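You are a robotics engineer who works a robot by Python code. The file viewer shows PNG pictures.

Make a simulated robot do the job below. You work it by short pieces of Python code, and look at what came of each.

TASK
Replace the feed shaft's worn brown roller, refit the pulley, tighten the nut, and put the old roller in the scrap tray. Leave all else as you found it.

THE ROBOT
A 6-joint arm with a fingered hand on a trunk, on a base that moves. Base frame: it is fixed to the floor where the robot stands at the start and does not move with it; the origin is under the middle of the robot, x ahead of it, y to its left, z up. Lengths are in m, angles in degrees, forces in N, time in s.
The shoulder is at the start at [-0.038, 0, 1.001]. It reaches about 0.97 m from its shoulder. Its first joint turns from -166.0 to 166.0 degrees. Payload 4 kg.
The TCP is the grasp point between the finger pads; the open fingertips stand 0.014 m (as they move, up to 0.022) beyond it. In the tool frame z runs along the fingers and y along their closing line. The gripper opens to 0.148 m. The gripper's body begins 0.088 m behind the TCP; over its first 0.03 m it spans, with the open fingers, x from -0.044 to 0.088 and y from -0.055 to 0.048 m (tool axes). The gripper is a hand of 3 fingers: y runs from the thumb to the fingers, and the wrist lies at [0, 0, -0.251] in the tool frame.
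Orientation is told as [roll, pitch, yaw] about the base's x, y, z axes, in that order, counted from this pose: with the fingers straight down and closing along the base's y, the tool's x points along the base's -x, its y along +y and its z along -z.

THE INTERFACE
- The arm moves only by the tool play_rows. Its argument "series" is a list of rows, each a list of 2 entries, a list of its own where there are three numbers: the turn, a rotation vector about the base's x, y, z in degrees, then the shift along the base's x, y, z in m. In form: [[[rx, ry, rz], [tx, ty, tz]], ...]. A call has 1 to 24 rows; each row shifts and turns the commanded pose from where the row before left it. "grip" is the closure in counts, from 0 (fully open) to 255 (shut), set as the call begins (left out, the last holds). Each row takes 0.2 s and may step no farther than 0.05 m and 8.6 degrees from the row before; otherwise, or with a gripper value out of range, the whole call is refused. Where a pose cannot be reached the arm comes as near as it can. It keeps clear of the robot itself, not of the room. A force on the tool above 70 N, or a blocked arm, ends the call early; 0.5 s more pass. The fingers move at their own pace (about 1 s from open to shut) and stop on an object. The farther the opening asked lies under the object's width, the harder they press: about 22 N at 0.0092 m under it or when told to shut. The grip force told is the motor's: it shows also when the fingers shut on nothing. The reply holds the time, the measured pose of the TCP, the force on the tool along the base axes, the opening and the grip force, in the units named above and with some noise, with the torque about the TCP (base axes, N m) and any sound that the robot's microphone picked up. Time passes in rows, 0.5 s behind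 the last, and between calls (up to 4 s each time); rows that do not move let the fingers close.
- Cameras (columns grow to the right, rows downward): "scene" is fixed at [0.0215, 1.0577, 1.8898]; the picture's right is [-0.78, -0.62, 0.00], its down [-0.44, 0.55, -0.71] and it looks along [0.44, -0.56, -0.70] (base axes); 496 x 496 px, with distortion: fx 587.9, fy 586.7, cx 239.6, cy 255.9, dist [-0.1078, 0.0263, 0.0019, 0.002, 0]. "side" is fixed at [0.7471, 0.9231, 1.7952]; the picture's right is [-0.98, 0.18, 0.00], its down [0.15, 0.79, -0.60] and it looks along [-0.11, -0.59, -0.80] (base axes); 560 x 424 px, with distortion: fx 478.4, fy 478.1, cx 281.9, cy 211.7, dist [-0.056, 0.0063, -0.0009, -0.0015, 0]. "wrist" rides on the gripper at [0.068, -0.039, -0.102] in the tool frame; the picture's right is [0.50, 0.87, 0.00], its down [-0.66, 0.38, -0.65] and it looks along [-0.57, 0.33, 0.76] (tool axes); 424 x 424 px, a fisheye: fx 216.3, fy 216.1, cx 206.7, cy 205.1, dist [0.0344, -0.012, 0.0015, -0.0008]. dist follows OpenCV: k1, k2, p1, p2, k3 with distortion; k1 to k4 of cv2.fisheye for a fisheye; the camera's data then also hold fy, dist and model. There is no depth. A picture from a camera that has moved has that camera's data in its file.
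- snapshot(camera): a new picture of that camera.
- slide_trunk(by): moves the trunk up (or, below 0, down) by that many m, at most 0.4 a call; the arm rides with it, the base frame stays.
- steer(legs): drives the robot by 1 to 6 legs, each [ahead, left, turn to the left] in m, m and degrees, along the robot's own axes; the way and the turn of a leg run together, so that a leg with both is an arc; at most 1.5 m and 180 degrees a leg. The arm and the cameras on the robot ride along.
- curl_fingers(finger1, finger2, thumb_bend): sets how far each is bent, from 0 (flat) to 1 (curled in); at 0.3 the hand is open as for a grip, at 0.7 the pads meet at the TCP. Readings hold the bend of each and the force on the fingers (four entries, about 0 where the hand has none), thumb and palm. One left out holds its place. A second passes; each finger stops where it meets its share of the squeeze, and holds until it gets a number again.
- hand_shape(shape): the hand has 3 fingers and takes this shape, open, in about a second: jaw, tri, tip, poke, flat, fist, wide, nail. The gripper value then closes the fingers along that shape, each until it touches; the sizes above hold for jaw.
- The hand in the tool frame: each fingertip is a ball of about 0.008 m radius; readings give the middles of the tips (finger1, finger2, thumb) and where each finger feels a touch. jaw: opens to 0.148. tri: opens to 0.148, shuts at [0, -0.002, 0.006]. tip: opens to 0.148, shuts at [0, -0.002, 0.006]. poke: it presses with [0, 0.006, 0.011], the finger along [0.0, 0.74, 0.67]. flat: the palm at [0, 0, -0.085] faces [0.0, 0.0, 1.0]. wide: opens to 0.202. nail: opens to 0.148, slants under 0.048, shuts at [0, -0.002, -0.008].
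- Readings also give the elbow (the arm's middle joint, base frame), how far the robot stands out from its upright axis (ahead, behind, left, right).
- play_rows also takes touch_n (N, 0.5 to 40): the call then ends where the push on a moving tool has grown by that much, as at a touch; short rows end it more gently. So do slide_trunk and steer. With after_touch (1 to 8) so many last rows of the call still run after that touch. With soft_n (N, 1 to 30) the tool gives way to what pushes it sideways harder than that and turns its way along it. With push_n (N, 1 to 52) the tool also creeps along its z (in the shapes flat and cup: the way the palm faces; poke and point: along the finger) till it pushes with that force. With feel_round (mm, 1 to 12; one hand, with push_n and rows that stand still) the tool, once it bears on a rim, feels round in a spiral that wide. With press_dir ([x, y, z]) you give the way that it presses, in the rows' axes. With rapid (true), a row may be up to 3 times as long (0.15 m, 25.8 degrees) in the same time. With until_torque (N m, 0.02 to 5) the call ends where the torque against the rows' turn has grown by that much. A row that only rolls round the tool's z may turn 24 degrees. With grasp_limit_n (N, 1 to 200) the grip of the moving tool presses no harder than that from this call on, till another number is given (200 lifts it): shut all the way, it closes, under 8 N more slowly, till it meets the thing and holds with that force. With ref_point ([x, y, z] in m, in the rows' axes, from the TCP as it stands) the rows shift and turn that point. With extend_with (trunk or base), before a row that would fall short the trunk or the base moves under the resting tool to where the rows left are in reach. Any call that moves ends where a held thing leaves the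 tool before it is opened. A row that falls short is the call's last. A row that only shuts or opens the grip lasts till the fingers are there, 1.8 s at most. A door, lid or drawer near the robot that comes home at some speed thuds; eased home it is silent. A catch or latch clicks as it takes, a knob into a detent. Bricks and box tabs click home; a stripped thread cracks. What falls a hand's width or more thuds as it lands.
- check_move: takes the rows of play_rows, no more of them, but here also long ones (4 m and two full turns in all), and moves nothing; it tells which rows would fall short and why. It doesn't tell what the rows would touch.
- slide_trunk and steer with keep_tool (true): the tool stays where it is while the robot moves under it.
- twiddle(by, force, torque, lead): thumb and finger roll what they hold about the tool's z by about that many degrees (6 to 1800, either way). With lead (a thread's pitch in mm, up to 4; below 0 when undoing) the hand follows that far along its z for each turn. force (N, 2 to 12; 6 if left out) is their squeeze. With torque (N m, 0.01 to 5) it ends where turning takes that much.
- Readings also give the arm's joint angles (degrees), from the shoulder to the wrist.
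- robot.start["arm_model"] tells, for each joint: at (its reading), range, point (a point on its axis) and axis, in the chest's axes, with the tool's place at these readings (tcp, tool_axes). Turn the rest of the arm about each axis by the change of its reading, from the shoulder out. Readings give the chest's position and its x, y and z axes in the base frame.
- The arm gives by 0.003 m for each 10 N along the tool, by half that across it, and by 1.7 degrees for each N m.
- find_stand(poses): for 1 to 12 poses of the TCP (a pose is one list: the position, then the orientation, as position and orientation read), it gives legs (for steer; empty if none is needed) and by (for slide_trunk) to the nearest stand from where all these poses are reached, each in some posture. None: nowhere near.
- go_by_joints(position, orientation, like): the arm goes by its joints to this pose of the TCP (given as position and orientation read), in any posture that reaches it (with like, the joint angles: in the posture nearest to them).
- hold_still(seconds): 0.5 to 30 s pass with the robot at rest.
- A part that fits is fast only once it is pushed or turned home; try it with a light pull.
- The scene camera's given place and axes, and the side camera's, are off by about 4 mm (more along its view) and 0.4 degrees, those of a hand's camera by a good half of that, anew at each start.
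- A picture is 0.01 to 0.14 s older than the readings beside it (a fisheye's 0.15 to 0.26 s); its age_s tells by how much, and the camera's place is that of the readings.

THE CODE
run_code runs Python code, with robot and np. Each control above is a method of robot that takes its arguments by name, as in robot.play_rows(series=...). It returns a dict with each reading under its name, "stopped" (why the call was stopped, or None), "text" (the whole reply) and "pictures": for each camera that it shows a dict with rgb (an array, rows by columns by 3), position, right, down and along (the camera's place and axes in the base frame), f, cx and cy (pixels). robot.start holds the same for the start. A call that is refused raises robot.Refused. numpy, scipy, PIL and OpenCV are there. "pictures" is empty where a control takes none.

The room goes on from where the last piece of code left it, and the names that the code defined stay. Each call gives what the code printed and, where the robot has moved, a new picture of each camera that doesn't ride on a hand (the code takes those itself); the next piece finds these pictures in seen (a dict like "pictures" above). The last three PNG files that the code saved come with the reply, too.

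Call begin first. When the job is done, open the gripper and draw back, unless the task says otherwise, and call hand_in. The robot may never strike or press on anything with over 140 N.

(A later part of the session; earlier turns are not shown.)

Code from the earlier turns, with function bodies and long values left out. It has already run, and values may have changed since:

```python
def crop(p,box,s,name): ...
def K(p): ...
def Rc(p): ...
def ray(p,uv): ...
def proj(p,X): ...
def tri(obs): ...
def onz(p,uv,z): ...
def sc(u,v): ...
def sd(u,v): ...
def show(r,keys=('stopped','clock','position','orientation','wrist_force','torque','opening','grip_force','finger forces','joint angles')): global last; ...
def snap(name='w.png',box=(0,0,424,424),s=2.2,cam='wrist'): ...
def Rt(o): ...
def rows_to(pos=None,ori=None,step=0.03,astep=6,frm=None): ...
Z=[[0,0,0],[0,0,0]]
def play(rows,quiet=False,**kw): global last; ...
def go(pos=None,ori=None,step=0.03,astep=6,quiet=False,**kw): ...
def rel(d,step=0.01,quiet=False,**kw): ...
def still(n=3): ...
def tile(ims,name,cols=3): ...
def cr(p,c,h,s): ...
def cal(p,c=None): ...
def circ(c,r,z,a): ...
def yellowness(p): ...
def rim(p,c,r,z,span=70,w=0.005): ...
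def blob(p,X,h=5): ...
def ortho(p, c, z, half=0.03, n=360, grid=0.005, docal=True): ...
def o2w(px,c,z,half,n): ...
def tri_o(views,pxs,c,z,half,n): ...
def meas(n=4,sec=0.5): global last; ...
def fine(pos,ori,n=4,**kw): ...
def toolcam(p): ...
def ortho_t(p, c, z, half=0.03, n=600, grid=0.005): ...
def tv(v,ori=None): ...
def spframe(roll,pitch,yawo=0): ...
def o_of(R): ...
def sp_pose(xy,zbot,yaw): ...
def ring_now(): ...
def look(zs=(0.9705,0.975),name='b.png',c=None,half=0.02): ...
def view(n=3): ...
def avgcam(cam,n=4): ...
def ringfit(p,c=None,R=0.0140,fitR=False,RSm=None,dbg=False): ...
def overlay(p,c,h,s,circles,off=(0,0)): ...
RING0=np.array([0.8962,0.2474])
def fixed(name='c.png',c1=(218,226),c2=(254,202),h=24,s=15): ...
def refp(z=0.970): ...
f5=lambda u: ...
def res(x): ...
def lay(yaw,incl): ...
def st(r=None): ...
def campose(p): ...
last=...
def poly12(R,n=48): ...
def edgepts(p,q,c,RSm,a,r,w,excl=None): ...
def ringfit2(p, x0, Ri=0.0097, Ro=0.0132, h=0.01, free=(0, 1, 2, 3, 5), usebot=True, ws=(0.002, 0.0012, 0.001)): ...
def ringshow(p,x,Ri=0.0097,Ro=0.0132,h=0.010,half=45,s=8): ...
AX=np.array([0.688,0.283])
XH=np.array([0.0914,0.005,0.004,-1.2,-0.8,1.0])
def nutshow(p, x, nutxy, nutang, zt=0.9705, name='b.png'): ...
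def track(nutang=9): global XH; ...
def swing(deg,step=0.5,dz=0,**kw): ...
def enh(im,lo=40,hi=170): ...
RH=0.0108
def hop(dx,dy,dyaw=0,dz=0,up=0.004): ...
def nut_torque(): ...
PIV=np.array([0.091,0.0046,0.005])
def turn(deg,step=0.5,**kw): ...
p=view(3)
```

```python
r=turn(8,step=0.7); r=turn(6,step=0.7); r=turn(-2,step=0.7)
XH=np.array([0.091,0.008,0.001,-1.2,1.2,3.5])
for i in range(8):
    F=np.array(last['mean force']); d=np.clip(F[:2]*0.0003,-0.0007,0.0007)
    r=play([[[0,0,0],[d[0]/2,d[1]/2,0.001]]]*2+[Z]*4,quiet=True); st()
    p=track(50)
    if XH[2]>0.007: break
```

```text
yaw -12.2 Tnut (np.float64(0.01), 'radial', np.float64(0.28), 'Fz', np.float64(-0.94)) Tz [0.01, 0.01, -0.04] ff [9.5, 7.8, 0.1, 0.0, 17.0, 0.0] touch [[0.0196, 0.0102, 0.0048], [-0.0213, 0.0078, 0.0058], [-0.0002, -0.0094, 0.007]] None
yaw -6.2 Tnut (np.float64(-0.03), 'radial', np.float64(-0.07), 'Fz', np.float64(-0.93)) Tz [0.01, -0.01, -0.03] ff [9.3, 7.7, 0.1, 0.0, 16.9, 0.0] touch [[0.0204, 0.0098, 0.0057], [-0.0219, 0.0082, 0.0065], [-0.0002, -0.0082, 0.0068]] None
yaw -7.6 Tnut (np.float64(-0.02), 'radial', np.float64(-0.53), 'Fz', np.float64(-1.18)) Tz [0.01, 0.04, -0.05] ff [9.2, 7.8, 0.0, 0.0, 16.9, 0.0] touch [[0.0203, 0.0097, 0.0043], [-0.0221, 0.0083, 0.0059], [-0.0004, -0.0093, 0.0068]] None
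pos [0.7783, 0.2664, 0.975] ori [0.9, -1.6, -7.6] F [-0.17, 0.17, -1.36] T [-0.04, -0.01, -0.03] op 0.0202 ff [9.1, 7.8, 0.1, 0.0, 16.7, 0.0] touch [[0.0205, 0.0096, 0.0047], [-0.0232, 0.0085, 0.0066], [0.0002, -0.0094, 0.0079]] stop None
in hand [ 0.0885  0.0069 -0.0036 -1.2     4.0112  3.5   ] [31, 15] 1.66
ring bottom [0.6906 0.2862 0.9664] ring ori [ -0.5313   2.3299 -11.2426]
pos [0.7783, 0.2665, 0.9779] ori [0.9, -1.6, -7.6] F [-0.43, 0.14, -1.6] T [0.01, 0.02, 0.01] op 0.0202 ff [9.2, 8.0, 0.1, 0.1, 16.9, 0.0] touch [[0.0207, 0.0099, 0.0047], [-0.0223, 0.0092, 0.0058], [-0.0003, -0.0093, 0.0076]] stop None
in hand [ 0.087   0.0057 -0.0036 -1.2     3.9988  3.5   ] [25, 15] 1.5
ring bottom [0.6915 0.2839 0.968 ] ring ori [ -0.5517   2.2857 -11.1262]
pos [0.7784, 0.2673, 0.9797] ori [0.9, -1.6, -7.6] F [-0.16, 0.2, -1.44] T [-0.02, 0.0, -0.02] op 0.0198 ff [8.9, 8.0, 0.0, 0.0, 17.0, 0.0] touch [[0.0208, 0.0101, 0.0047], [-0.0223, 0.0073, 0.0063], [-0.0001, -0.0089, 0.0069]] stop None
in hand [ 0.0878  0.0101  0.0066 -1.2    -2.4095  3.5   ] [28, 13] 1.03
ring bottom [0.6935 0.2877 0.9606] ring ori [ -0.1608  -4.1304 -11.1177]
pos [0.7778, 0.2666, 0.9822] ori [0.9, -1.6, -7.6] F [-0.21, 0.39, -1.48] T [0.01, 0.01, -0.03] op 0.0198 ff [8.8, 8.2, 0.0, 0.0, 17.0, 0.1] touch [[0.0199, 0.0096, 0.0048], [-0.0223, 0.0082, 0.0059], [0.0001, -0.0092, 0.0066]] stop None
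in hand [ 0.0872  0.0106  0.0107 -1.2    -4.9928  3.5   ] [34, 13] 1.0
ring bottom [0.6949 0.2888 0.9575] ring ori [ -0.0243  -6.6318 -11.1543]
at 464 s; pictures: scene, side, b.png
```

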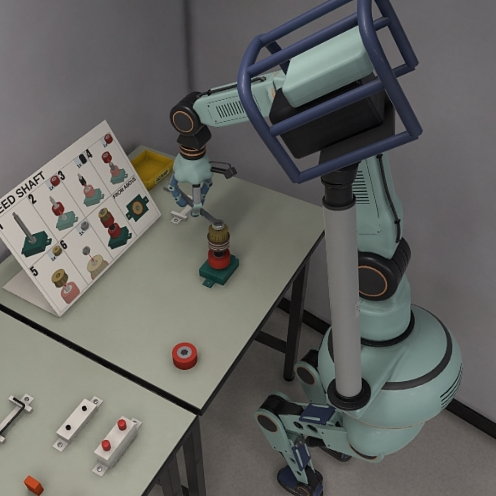

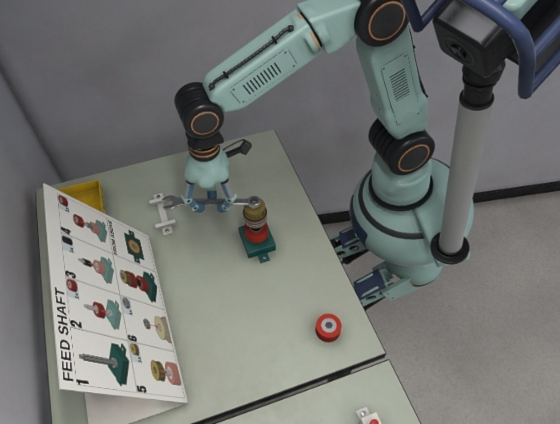

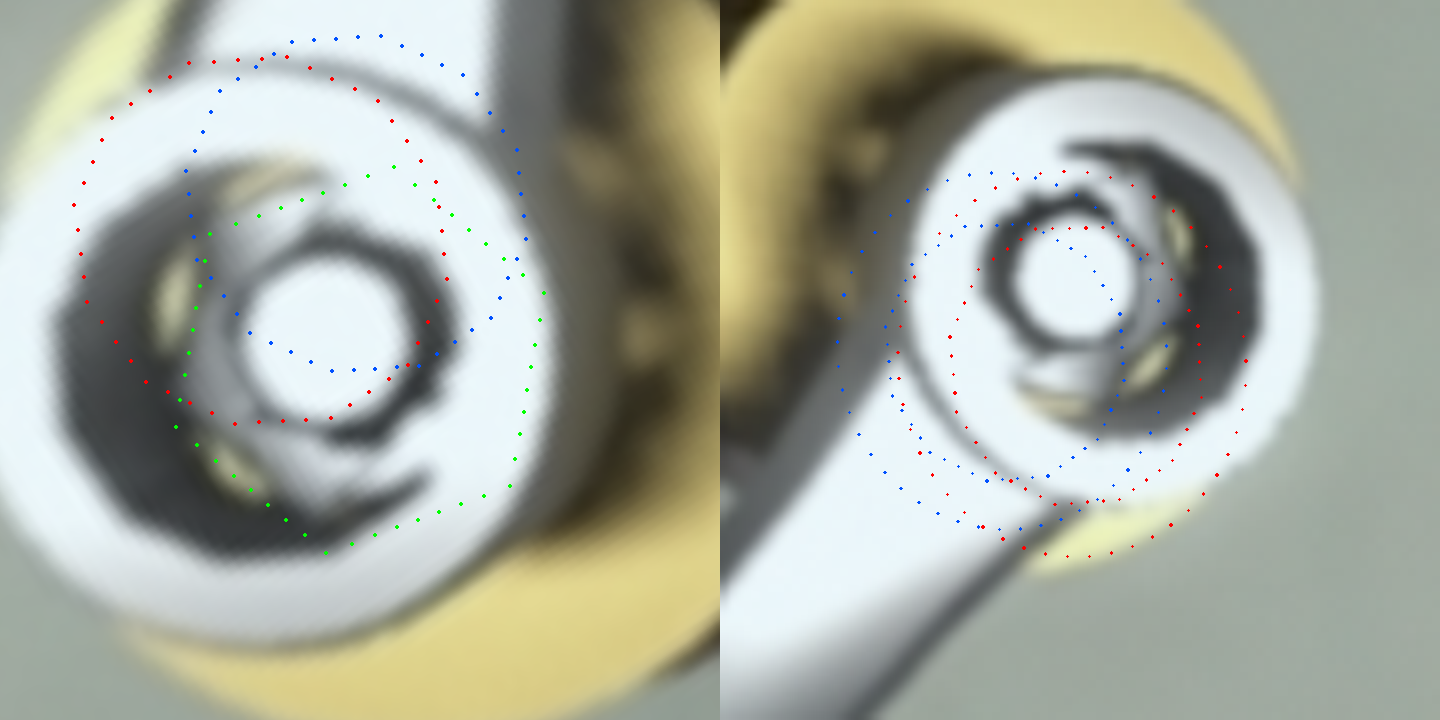

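```python
r=rel([0,0,0.008],step=0.001,quiet=True); st(still(3))
r=rel([0,0,0.02],step=0.004,quiet=True); st(still(3))
pn=view(3)
go([0.80,0.19,1.01],[1,-1.5,-45],step=0.015,astep=4,quiet=True)
go([0.84,0.12,0.95],[1,-1.5,-80],step=0.015,astep=4,quiet=True); st(still(3))
p=view(3); x=ringfit2(p,[0.0912,0.0075,0.001,-1.2,1.2,3.5],h=RH,free=(0,1,2,3),ws=(0.002,0.0012,0.001)); print(x)
tile([ringshow(p,x[0],h=RH),ortho_t(p,[0.0,-0.005],0.002,0.12,720,0.01)],'b.png',2)
```

```text
pos [0.78, 0.2675, 0.9901] ori [0.8, -1.7, -7.5] F [0.35, -0.07, -1.11] T [-0.01, 0.0, -0.03] op 0.0198 ff [8.6, 8.4, 0.0, 0.1, 16.9, 0.0] touch [[0.0201, 0.0101, 0.0045], [-0.0219, 0.0079, 0.0052], [0.0004, -0.0089, 0.007]] stop None
pos [0.7778, 0.2665, 1.0107] ori [0.8, -1.7, -7.5] F [-0.09, 0.13, -0.97] T [0.03, 0.03, -0.04] op 0.0198 ff [8.7, 8.3, 0.1, 0.0, 16.9, 0.0] touch [[0.0198, 0.0099, 0.0046], [-0.0223, 0.008, 0.0065], [-0.0001, -0.0096, 0.0078]] stop None
pos [0.8405, 0.1216, 0.9491] ori [1.1, -1.5, -79.6] F [-0.06, 0.01, -1.51] T [0.01, 0.01, -0.02] op 0.0197 ff [8.7, 8.1, 0.0, 0.0, 16.8, 0.1] touch [[0.02, 0.01, 0.0052], [-0.0213, 0.0079, 0.0056], [-0.0001, -0.0085, 0.0064]] stop None
(array([ 0.0904,  0.0042, -0.0021,  1.0099,  1.2   ,  3.5   ]), [43, 20, 16], 0.55)
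at 474 s; pictures: scene, side, b.png
```

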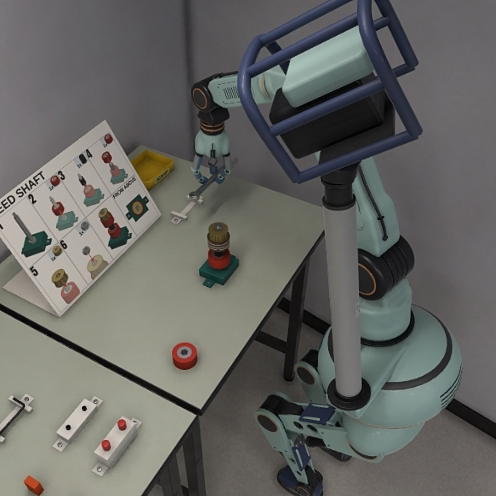

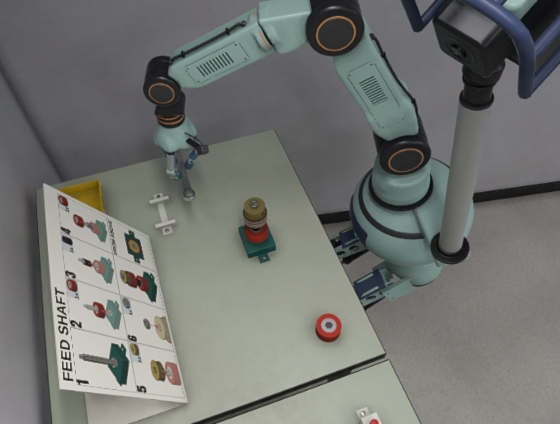

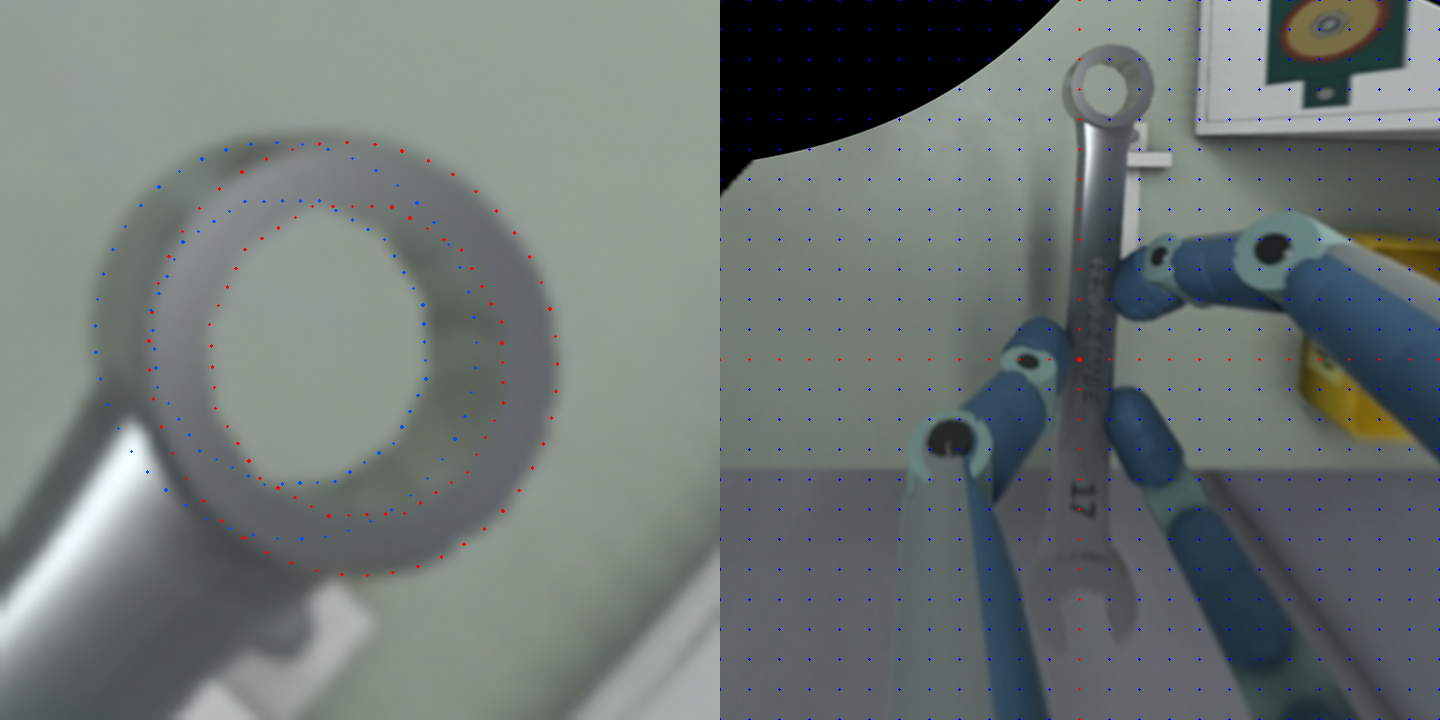

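```python
RTOP=np.array([0.0904,0.0042,-0.002]); RS=spframe(0.5,2.8,3.5)
def put_spanner():
    global last
    tgt=RING0+[0.002,-0.0005]
    pos,ori=sp_pose(tgt,0.88,-82); go(pos,ori,step=0.015,astep=3,quiet=True)
    pos,ori=sp_pose(tgt,0.836,-82); go(pos,ori,step=0.008,quiet=True); st(still(3))
    for i in range(8):
        r=rel([0,0,-0.002],step=0.001,touch_n=2,quiet=True); s_=r['stopped']; r=still(5); st()
        if s_ or r['mean force'][2]>-0.1: break
put_spanner()
p=view(2); ims=[ortho(p,[0.905,0.17],0.838,0.11,720,0.01)]; tile(ims,'a.png',1)
```

```text
pos [0.9123, 0.1586, 0.8488] ori [-0.4, -3.2, -78.3] F [0.12, 0.04, -1.29] T [-0.01, 0.01, -0.01] op 0.0197 ff [8.4, 8.2, 0.0, 0.1, 16.7, 0.0] touch [[0.0201, 0.0097, 0.0057], [-0.0221, 0.0072, 0.006], [-0.0001, -0.0091, 0.006]] stop None
pos [0.912, 0.1576, 0.8463] ori [-0.4, -3.2, -78.3] F [0.12, 0.01, -1.41] T [-0.01, 0.0, 0.01] op 0.0197 ff [8.5, 8.2, 0.0, 0.1, 16.6, 0.0] touch [[0.0199, 0.0098, 0.0051], [-0.0218, 0.008, 0.0063], [-0.0003, -0.0084, 0.0056]] stop None
pos [0.914, 0.1568, 0.844] ori [-0.4, -3.2, -78.3] F [0.15, -0.16, -1.4] T [0.03, -0.01, 0.01] op 0.0197 ff [8.5, 8.2, 0.0, 0.1, 16.7, 0.0] touch [[0.0193, 0.0101, 0.0057], [-0.0221, 0.0081, 0.006], [0.0001, -0.0098, 0.0057]] stop None
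pos [0.9121, 0.157, 0.8426] ori [-0.4, -3.2, -78.3] F [-0.07, -0.05, -1.33] T [0.04, 0.0, -0.02] op 0.0197 ff [8.5, 8.2, 0.0, 0.1, 16.6, 0.0] touch [[0.0202, 0.0101, 0.0053], [-0.0216, 0.0076, 0.0057], [-0.0005, -0.0096, 0.0061]] stop None
{'stopped': "stopped in row 2: the force on the tool changed by as much as was asked; the commanded pose now lies on the row's line, as far along as the tool got", 'clock': 484.7, 'position': [0.9124, 0.1558, 0.841], 'orientation': [-0.5, -3.1, -78.1], 'wrist_force': [0.3, -0.8, 0.4], 'torque': [0.03, -0.01, -0.01], 'opening': 0.0196, 'grip_force': 16.7, 'finger forces': [8.9, 8.1, 0.0, 0.0, 16.9, 0.0], 'joint angles': [1.9, 30.7, 0.0, 82.2, -3.4, 55.6, -11.8]}
pos [0.9124, 0.1558, 0.841] ori [-0.5, -3.1, -78.1] F [0.37, 0.17, 0.2] T [0.01, 0.01, 0.0] op 0.0196 ff [8.9, 8.3, 0.1, 0.0, 17.0, 0.1] touch [[0.0198, 0.0093, 0.0054], [-0.0222, 0.0084, 0.006], [0.0003, -0.0084, 0.0057]] stop None
at 486 s; pictures: scene, side, a.png
```

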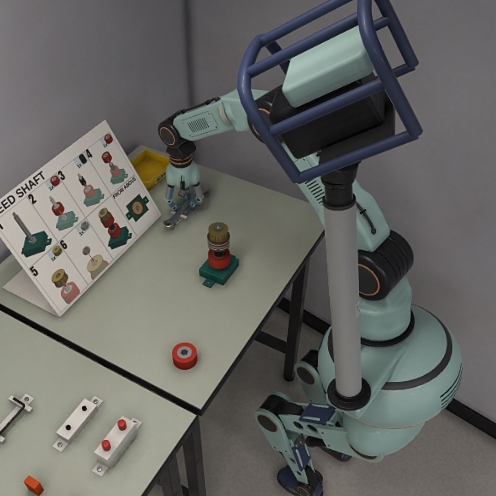

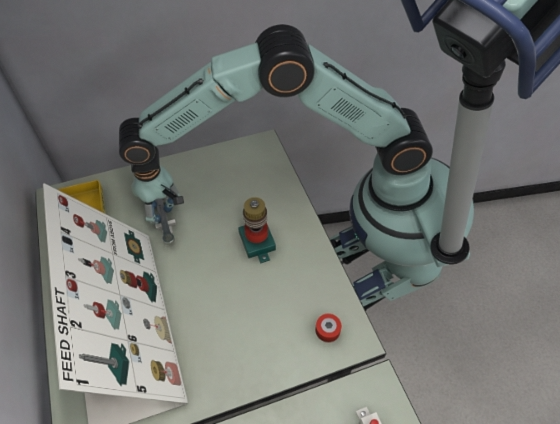

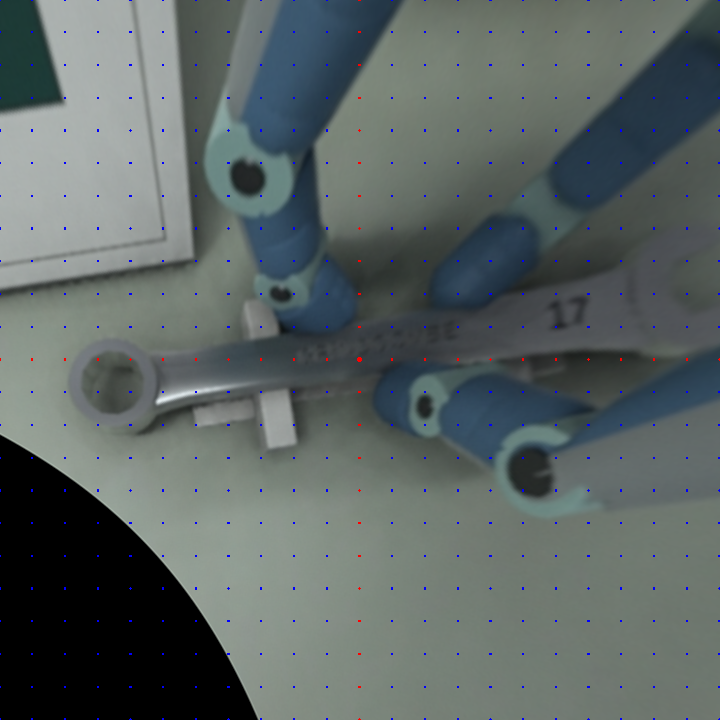

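```python
def release_spanner():
    global last
    for tb in (0.66,0.63,0.57): last=robot.curl_fingers(thumb_bend=tb); st()
    rel(tv([0,0.003,0]),quiet=True)
    rel([0,0,0.022],step=0.003,quiet=True); st(still(3))
    p=view(3); return ortho(p,[0.905,0.17],0.838,0.11,720,0.01)
im=release_spanner()
go([0.88,0.17,0.98],[0,0,-81],quiet=True)
go([0.75,0.24,1.04],[0,0,-70],quiet=True)
last=robot.hand_shape(shape='nail')
go([0.6882,0.2828,0.995],[0,0,-70],quiet=True,grip=195); st(still(4)); print(last['fingertips'])
p=view(3); print(campose(p))
tile([im,ortho(p,AX,0.9705,0.03,720,0.005)],'a.png',2)
```

```text
pos [0.9122, 0.1559, 0.8409] ori [-0.4, -3.2, -78.2] F [0.55, -0.92, 1.34] T [0.01, 0.05, -0.02] op 0.0232 ff [1.1, 0.8, 0.0, 0.0, 2.1, 0.0] touch [[0.0203, 0.0107, 0.0058], [-0.0224, 0.0064, 0.0057], [-0.0018, -0.0083, 0.007]] stop None
pos [0.9122, 0.1558, 0.8408] ori [-0.4, -3.2, -78.2] F [0.24, -0.06, -0.14] T [0.02, 0.03, 0.01] op 0.0265 ff [0.1, 0.1, 0.1, 0.0, 0.4, 0.1] touch None stop None
pos [0.9123, 0.1558, 0.8409] ori [-0.4, -3.2, -78.2] F [0.1, 0.13, 0.24] T [0.0, 0.02, 0.05] op 0.0373 ff [0.0, 0.0, 0.1, 0.1, 0.0, 0.0] touch None stop None
pos [0.9137, 0.1574, 0.8635] ori [-0.4, -3.2, -78.2] F [-0.04, 0.1, -0.12] T [0.01, -0.03, -0.03] op 0.0373 ff [0.0, 0.1, 0.0, 0.1, 0.1, 0.0] touch None stop None
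pos [0.6886, 0.2824, 0.994] ori [0.2, 0.0, -70.1] F [-0.05, -0.19, -0.07] T [0.02, -0.01, 0.05] op 0.036 ff [0.1, 0.0, 0.0, 0.0, 0.0, 0.0] touch None stop None
[[0.0221, 0.0114, -0.0094], [-0.0205, 0.0126, -0.0085], [0.0, -0.03, -0.0067]]
(array([0.6885, 0.2816, 0.9933]), array([  0.0282,  -0.0095, -70.3252]))
at 499 s; pictures: scene, side, a.png
```

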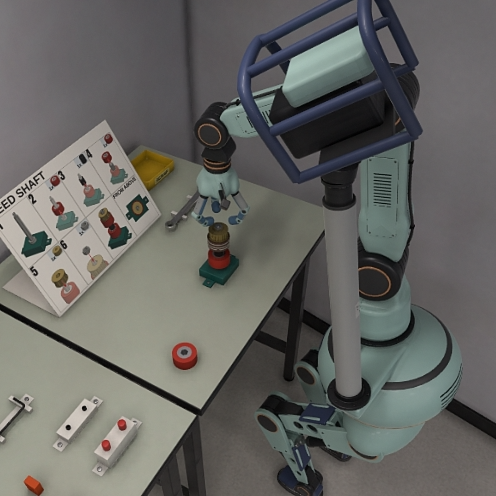

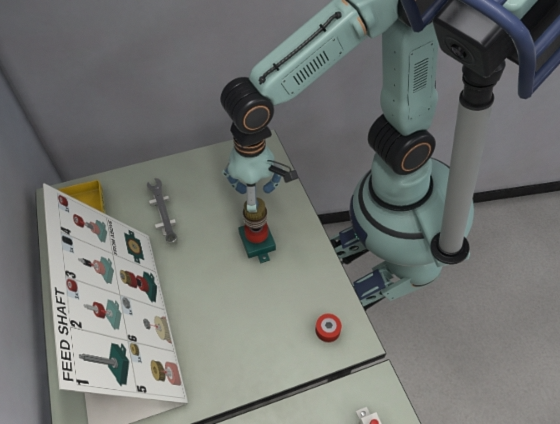

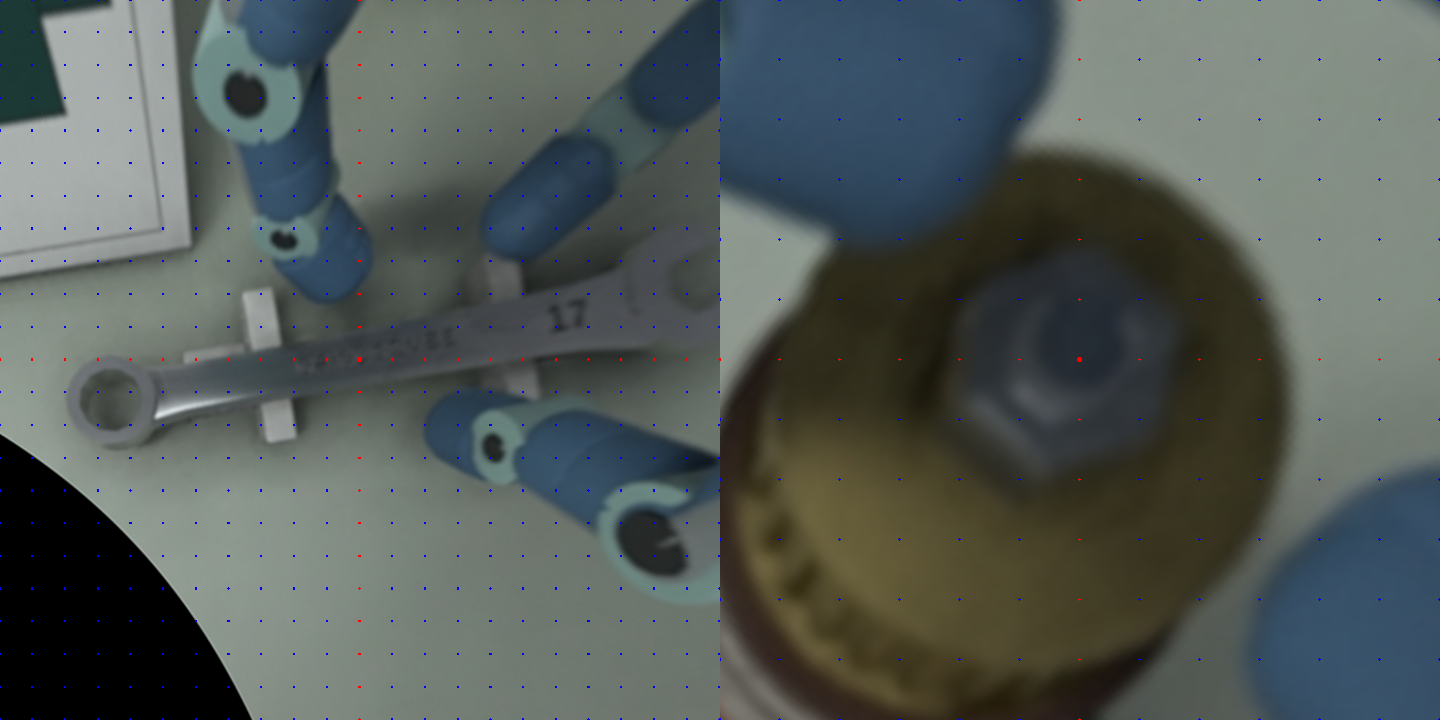

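```python
play([[[0,0,-3],[0,0.0012,-0.015]]]+[Z]*3,grip=205,quiet=True)
r=rel([0,0,-0.02],step=0.001,touch_n=2.5,quiet=True); st(still(4)); print(last['fingertips'])
rel([0,0,0.001],quiet=True)
r=play([Z]*8,grip=255,grasp_limit_n=5,quiet=True); st(still(3)); print(last['fingertips'])
p0=view(2); print(campose(p0))
r=robot.twiddle(by=-90,force=5,lead=-1.5); last=r; print(r['text'])
p=view(2)
tile([cr(p0,(207,220),60,6),cr(p,(207,220),60,6)],'a.png',2)
```

```text
{'stopped': "stopped in row 18: the force on the tool changed by as much as was asked; the commanded pose now lies on the row's line, as far along as the tool got", 'clock': 503.9, 'position': [0.6859, 0.2824, 0.9638], 'orientation': [0.1, 0.0, -72.9], 'wrist_force': [-0.1, 0.7, 0.6], 'torque': [-0.02, -0.04, 0.02], 'opening': 0.0292, 'grip_force': 0.1, 'finger forces': [0.1, 0.2, 0.1, 0.0, 0.4, 0.0], 'joint angles': [-16.6, -7.0, 0.0, 119.5, -3.8, 56.6, 1.3]}
pos [0.6859, 0.2824, 0.9638] ori [0.1, 0.0, -72.9] F [0.11, 0.26, 0.42] T [-0.03, -0.01, -0.02] op 0.0292 ff [0.0, 0.2, 0.1, 0.1, 0.2, 0.1] touch None stop None
[[0.0201, 0.0111, -0.0089], [-0.0184, 0.0103, -0.0075], [0.0004, -0.0229, -0.0075]]
pos [0.6886, 0.283, 0.9642] ori [0.1, 0.0, -72.9] F [1.37, 0.61, 0.15] T [0.0, 0.03, 0.01] op 0.0145 ff [4.0, 3.7, 0.0, 0.0, 2.0, 0.0] touch [[0.0076, 0.0049, -0.008], [-0.0072, 0.0038, -0.0076], [0.0001, -0.0092, -0.0092]] stop None
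[[0.0142, 0.0065, -0.0081], [-0.0124, 0.0074, -0.008], [0.0002, -0.0149, -0.0087]]
(array([0.6879, 0.2819, 0.9633]), array([  0.0948,   0.0604, -72.9728]))
clock: 516.4
position: [0.6886, 0.2837, 0.963]
orientation: [-0.1, -0.3, 17.0]
wrist_force: [-0.2, 0.1, -0.4]
mean force: [0.34, 0.38, -0.2]
torque: [-0.01, -0.05, 0.01]
opening: 0.0226
grip_force: 0.1
shape: nail
bend: [0.7, 0.7, 0.57]
finger forces: [0.1, 0.0, 0.0, 0.0, 0.1, 0.1]
fingertips: [[0.018, 0.0091, -0.0093], [-0.0156, 0.0088, -0.0072], [0.0004, -0.02, -0.0078]]
joint angles: [-16.9, -6.9, 0.0, 119.3, -4.0, 56.7, -88.4]
elbow: [0.3932, 0.1855, 1.3708]
trunk travel left (down, up): [-0.15, 0.167]
robot x, y, heading: [0.3636, 0.1907, 0.2]
stands out: [0.38, 0.316, 0.373, 0.26]
chest position: [0.2964, 0.1891, 1.0058]
chest axes: [[0.9806, -0.0009, -0.196], [0.0009, 1.0, 0.0], [0.196, -0.0002, 0.9806]]
fingers rolled: -90.0
strokes: 2
at 516 s; pictures: scene, side, a.png
```

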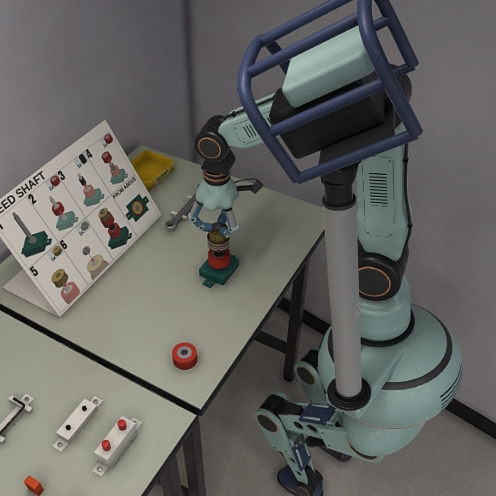

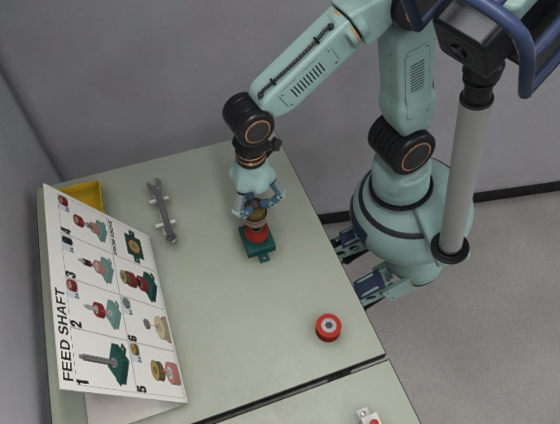

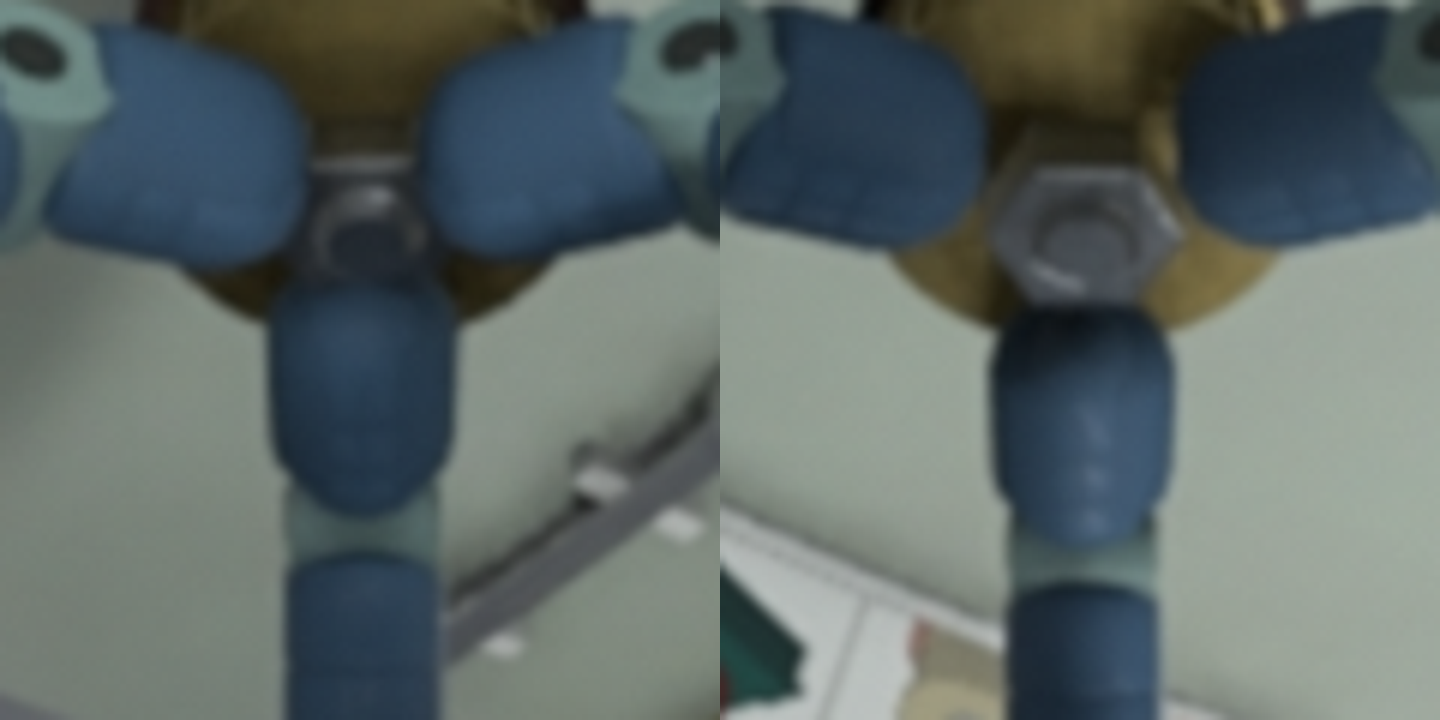

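```python
def brief(r):
    print({k:r.get(k) for k in ('position','orientation','mean force','opening','finger forces','touch','fingers rolled','strokes','stopped')})
    for l in r['text'].split('\n'):
        if ':' not in l or l.split(':')[0] not in r or 'sound' in l.lower(): print('  >>',l)
    print([k for k in r if k not in robot.start])
r=robot.twiddle(by=-360,force=5,lead=-1.5); last=r; brief(r); print(r['text'].split('\n')[-4:])
p=view(2)
tile([cr(p,(207,220),60,6),ortho(p,AX,0.973,0.03,720,0.005)],'a.png',2)
```

```text
{'position': [0.688, 0.2845, 0.9639], 'orientation': [0.1, -0.3, 17.4], 'mean force': [-0.15, -0.11, -0.06], 'opening': 0.0222, 'finger forces': [0.1, 0.1, 0.0, 0.0, 0.0, 0.0], 'touch': None, 'fingers rolled': -360.0, 'strokes': 3, 'stopped': None}
['mean force', 'fingers rolled', 'strokes']
['chest position: [0.2964, 0.1891, 1.0058]', 'chest axes: [[0.9806, -0.0009, -0.196], [0.0009, 1.0, 0.0], [0.196, -0.0002, 0.9806]]', 'fingers rolled: -360.0', 'strokes: 3']
at 548 s; pictures: scene, side, a.png
```

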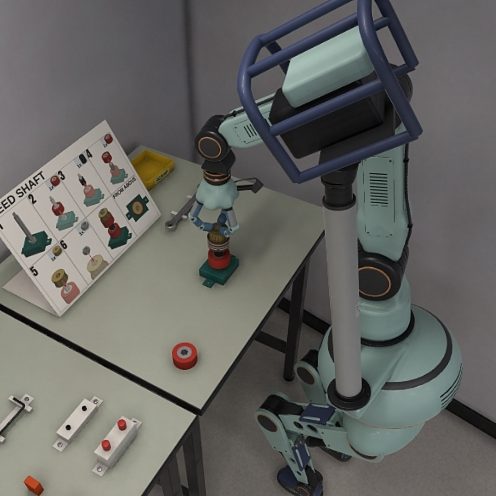

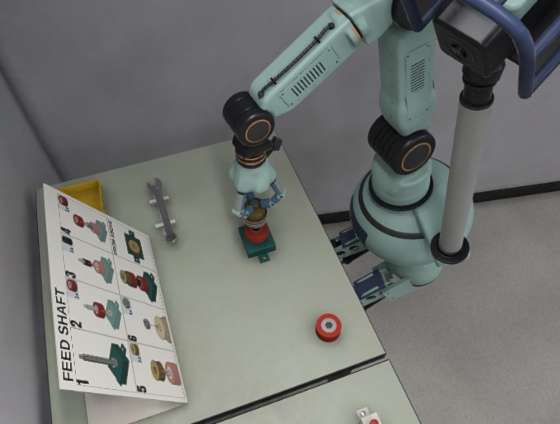

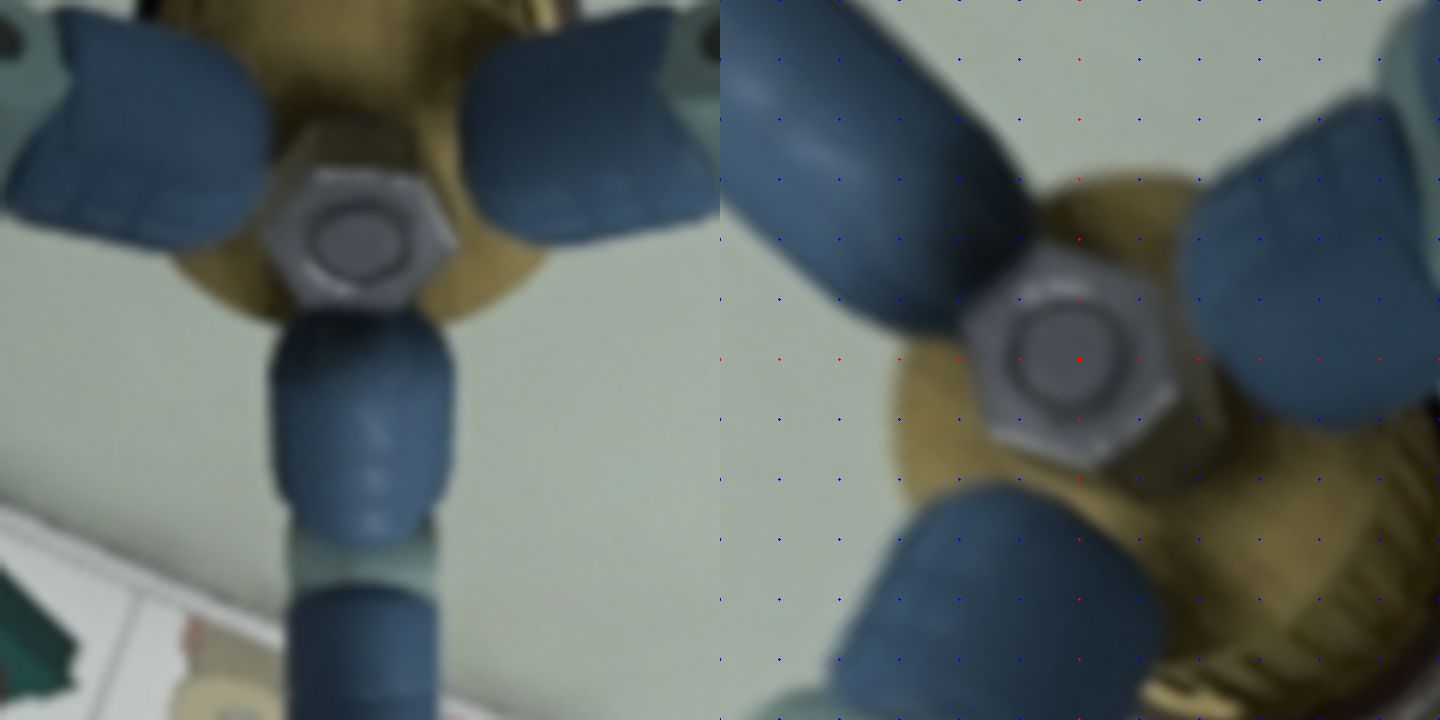

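```python
r=robot.twiddle(by=-360,force=5,lead=-1.5); last=r; brief(r)
if r['opening']>0.02:
    rel([0,0,-0.0015],quiet=True,touch_n=3); st(still(3))
    r=robot.twiddle(by=-360,force=5,lead=-1.5); last=r; brief(r)
p=view(2)
tile([cr(p,(207,220),60,6),ortho(p,AX,0.976,0.03,720,0.005)],'a.png',2)
```

```text
{'position': [0.688, 0.2845, 0.9641], 'orientation': [0.3, -0.1, 17.6], 'mean force': [-0.16, -0.09, -0.19], 'opening': 0.0232, 'finger forces': [0.1, 0.0, 0.0, 0.0, 0.0, 0.0], 'touch': None, 'fingers rolled': -360.0, 'strokes': 3, 'stopped': None}
['mean force', 'fingers rolled', 'strokes']
pos [0.6877, 0.2842, 0.963] ori [0.3, -0.1, 17.6] F [0.33, 0.14, 0.29] T [0.02, 0.0, -0.05] op 0.0232 ff [0.1, 0.0, 0.1, 0.1, 0.0, 0.0] touch None stop None
{'position': [0.6888, 0.2846, 0.971], 'orientation': [0.0, 0.0, 17.8], 'mean force': None, 'opening': 0.0147, 'finger forces': [2.3, 1.9, 0.0, 0.0, 1.8, 0.0], 'touch': [[0.0076, 0.0044, -0.0045], [-0.0077, 0.0034, -0.005], [-0.001, -0.0089, -0.0048]], 'fingers rolled': -360.0, 'strokes': 3, 'stopped': 'it has come off its thread and is still held'}
['touch', 'fingers rolled', 'strokes']
at 611 s; pictures: scene, side, a.png
```

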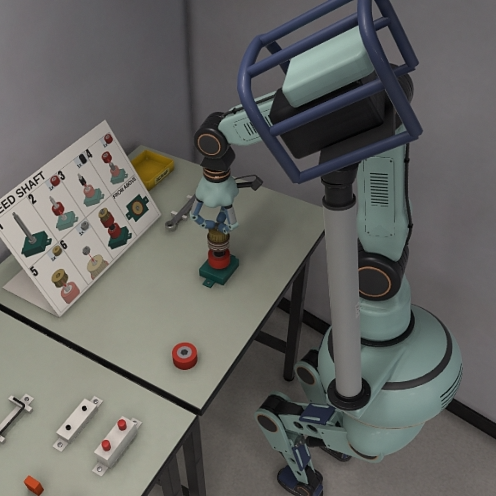

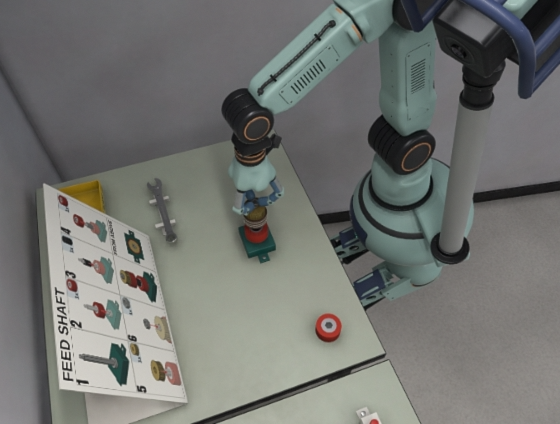

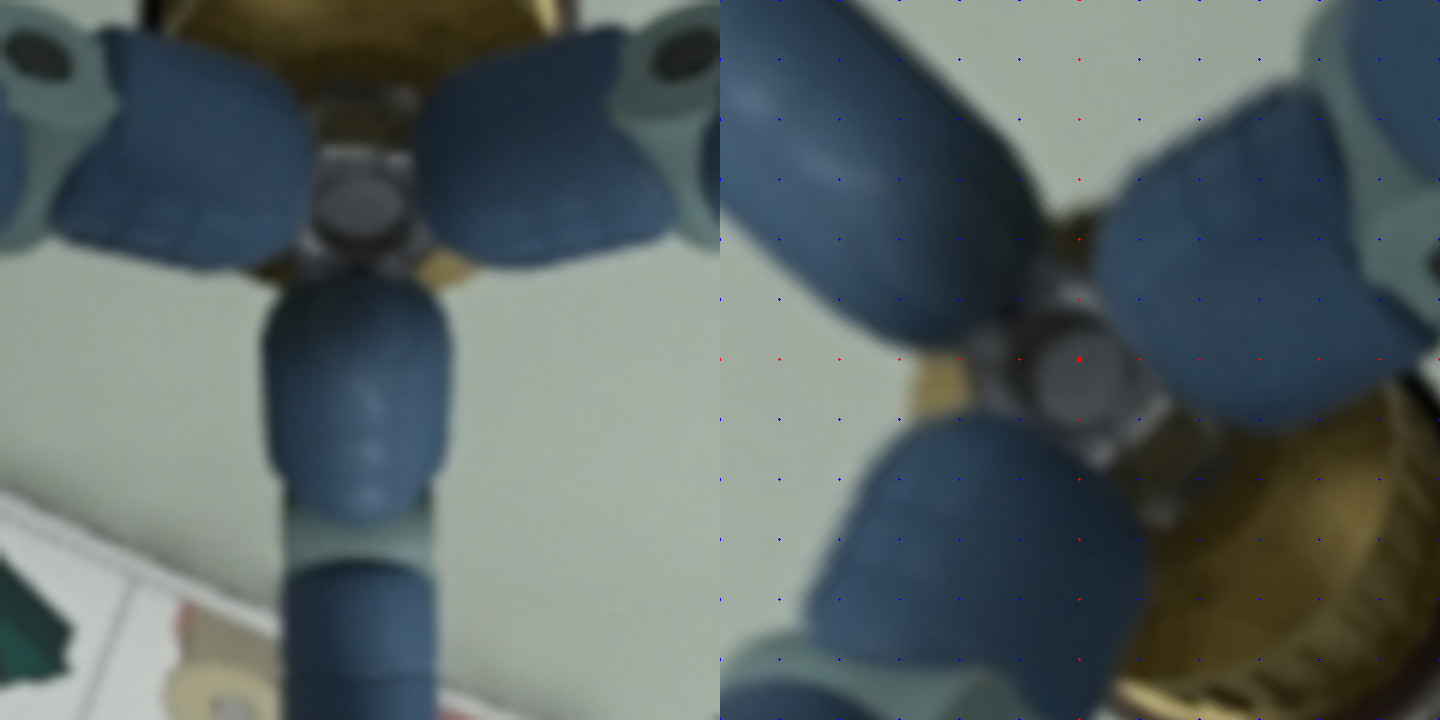

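```python
r=play([Z]*4,grip=212,quiet=True); st()
p0=view(2)
r=rel([0,0,-0.007],step=0.001,touch_n=2.5,quiet=True); st(still(3))
r=play([Z]*8,grip=255,grasp_limit_n=6,quiet=True); st(still(3)); print(last['fingertips'])
p1=view(2)
for i in range(3):
    r=rel([0,0,0.0015],step=0.0005,quiet=True); st(still(4))
    if last['mean force'][2]<-2.5: break
p=view(2)
tile([cr(q_,(207,220),60,4) for q_ in (p0,p1,p)],'a.png',3)
```

```text
pos [0.6889, 0.2845, 0.9705] ori [0.0, 0.0, 17.9] F [-0.21, -0.12, 0.8] T [-0.02, -0.02, 0.02] op 0.0245 ff [0.1, 0.1, 0.0, 0.0, 0.1, 0.0] touch None stop None
pos [0.689, 0.283, 0.9637] ori [0.0, 0.0, 17.9] F [-0.21, -0.07, -0.08] T [-0.01, -0.04, 0.01] op 0.0245 ff [0.0, 0.0, 0.0, 0.0, 0.0, 0.1] touch None stop None
pos [0.6887, 0.283, 0.9635] ori [0.0, 0.0, 17.8] F [-0.57, 0.38, -0.26] T [-0.02, 0.01, -0.02] op 0.0127 ff [4.0, 3.3, 0.0, 0.0, 3.5, 0.1] touch [[0.0085, 0.0035, -0.0087], [-0.0075, 0.0058, -0.0081], [-0.0014, -0.0093, -0.0085]] stop None
[[0.013, 0.0073, -0.0073], [-0.0133, 0.0074, -0.0079], [0.0005, -0.0154, -0.0083]]
pos [0.6887, 0.2832, 0.9639] ori [0.0, 0.0, 17.8] F [-0.03, 0.19, -2.18] T [0.01, -0.02, -0.05] op 0.0127 ff [5.1, 4.0, 0.1, 0.0, 4.9, 0.0] touch [[0.0071, 0.0036, -0.0078], [-0.0073, 0.0056, -0.0083], [-0.0009, -0.0081, -0.0076]] stop None
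pos [0.6883, 0.2835, 0.9652] ori [0.0, 0.0, 17.8] F [-0.38, -0.15, -4.51] T [0.03, 0.0, -0.03] op 0.0127 ff [4.9, 4.0, 0.0, 0.0, 4.7, 0.0] touch [[0.0076, 0.0031, -0.0068], [-0.0068, 0.0045, -0.0085], [-0.0006, -0.0087, -0.0085]] stop None
at 621 s; pictures: scene, side, a.png
```

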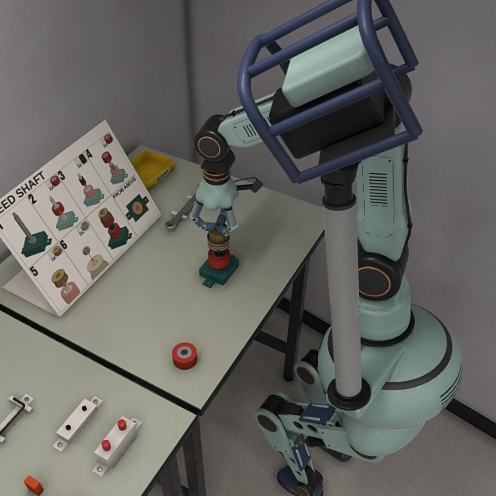

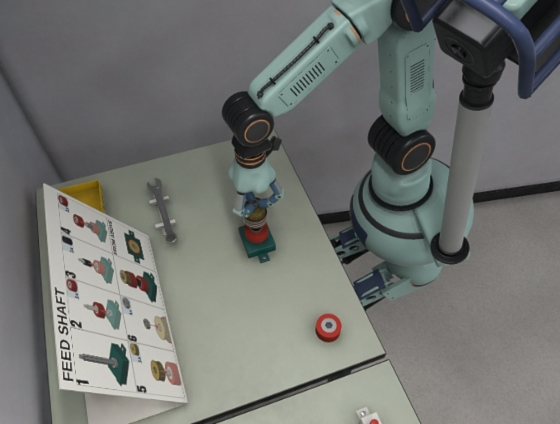

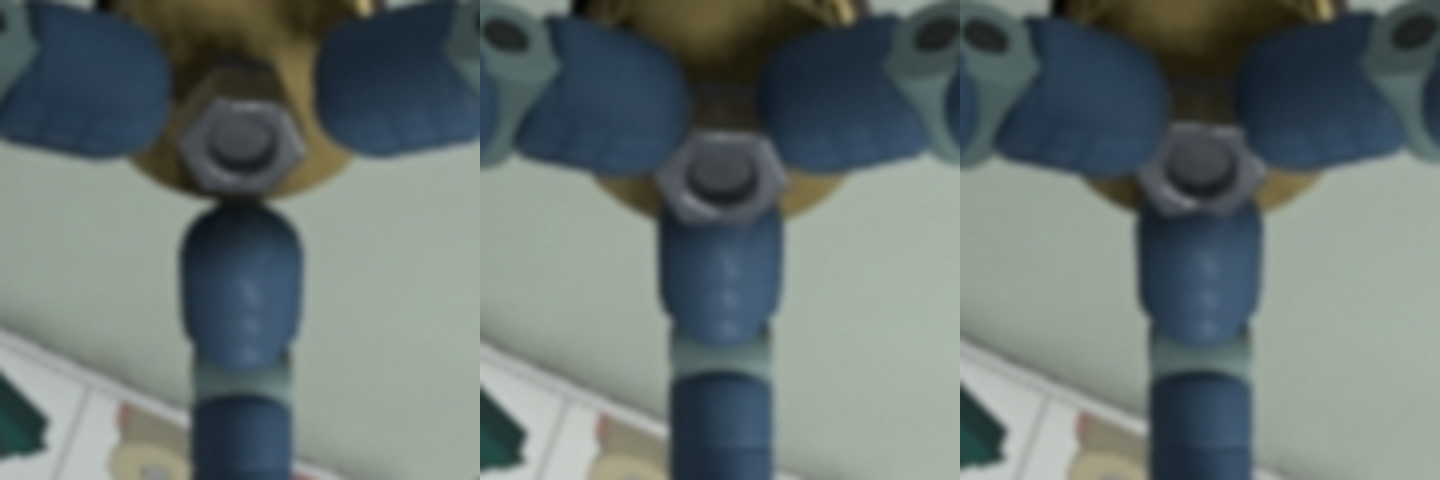

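```python
rel([0,0,-0.003],quiet=True); st(still(3))
def spin(deg,dz=0,step=8,**kw):
    n=int(np.ceil(abs(deg)/step)); return play([[[0,0,deg/n],[0,0,dz/n]]]*n,quiet=True,**kw)
def undo_stroke(back,fwd=240):
    play([Z]*3,grip=210,quiet=True)
    spin(-back,step=15); 
    play([Z]*8,grip=255,grasp_limit_n=6,quiet=True); still(3); st()
    spin(fwd,dz=0.0015*fwd/360,step=8); still(3); st()
    rel([0,0,0.003],step=0.0005,quiet=True); still(4); st()
    off=last['mean force'][2]>-1.2
    if not off: rel([0,0,-0.003],quiet=True)
    return off
ims=[]
off=undo_stroke(180); ims.append(cr(view(2),(207,220),60,4))
for i in range(2):
    if off: break
    off=undo_stroke(240); ims.append(cr(view(2),(207,220),60,4))
print(off); tile(ims,'a.png',3)
```

```text
pos [0.6883, 0.2848, 0.9646] ori [0.0, 0.0, 17.8] F [-0.51, 0.31, 0.24] T [0.02, 0.0, 0.01] op 0.0127 ff [4.7, 3.5, 0.1, 0.0, 3.5, 0.0] touch [[0.0085, 0.0028, -0.0075], [-0.0074, 0.0051, -0.0084], [-0.0006, -0.0092, -0.0078]] stop None
pos [0.6885, 0.2832, 0.9635] ori [0.4, 0.0, -162.1] F [-0.5, 0.07, 0.04] T [0.01, 0.02, -0.02] op 0.0132 ff [3.4, 4.9, 0.1, 0.1, 4.1, 0.0] touch [[0.0069, 0.0046, -0.009], [-0.0061, 0.005, -0.0081], [-0.001, -0.0088, -0.0078]] stop None
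pos [0.6878, 0.284, 0.9639] ori [0.1, -0.1, 77.7] F [0.03, -0.03, 0.12] T [0.02, 0.03, -0.01] op 0.0135 ff [3.3, 3.9, 0.1, 0.1, 4.1, 0.0] touch [[0.0078, 0.0031, -0.0095], [-0.0072, 0.0039, -0.0082], [0.0005, -0.0092, -0.008]] stop None
pos [0.6879, 0.2843, 0.9649] ori [0.1, -0.1, 77.7] F [-0.68, 0.05, 0.02] T [0.0, 0.01, 0.01] op 0.0134 ff [3.1, 3.8, 0.0, 0.0, 3.7, 0.1] touch [[0.0078, 0.0038, -0.0075], [-0.0062, 0.0039, -0.0085], [-0.0006, -0.009, -0.0076]] stop None
True
at 640 s; pictures: scene, side, a.png
```

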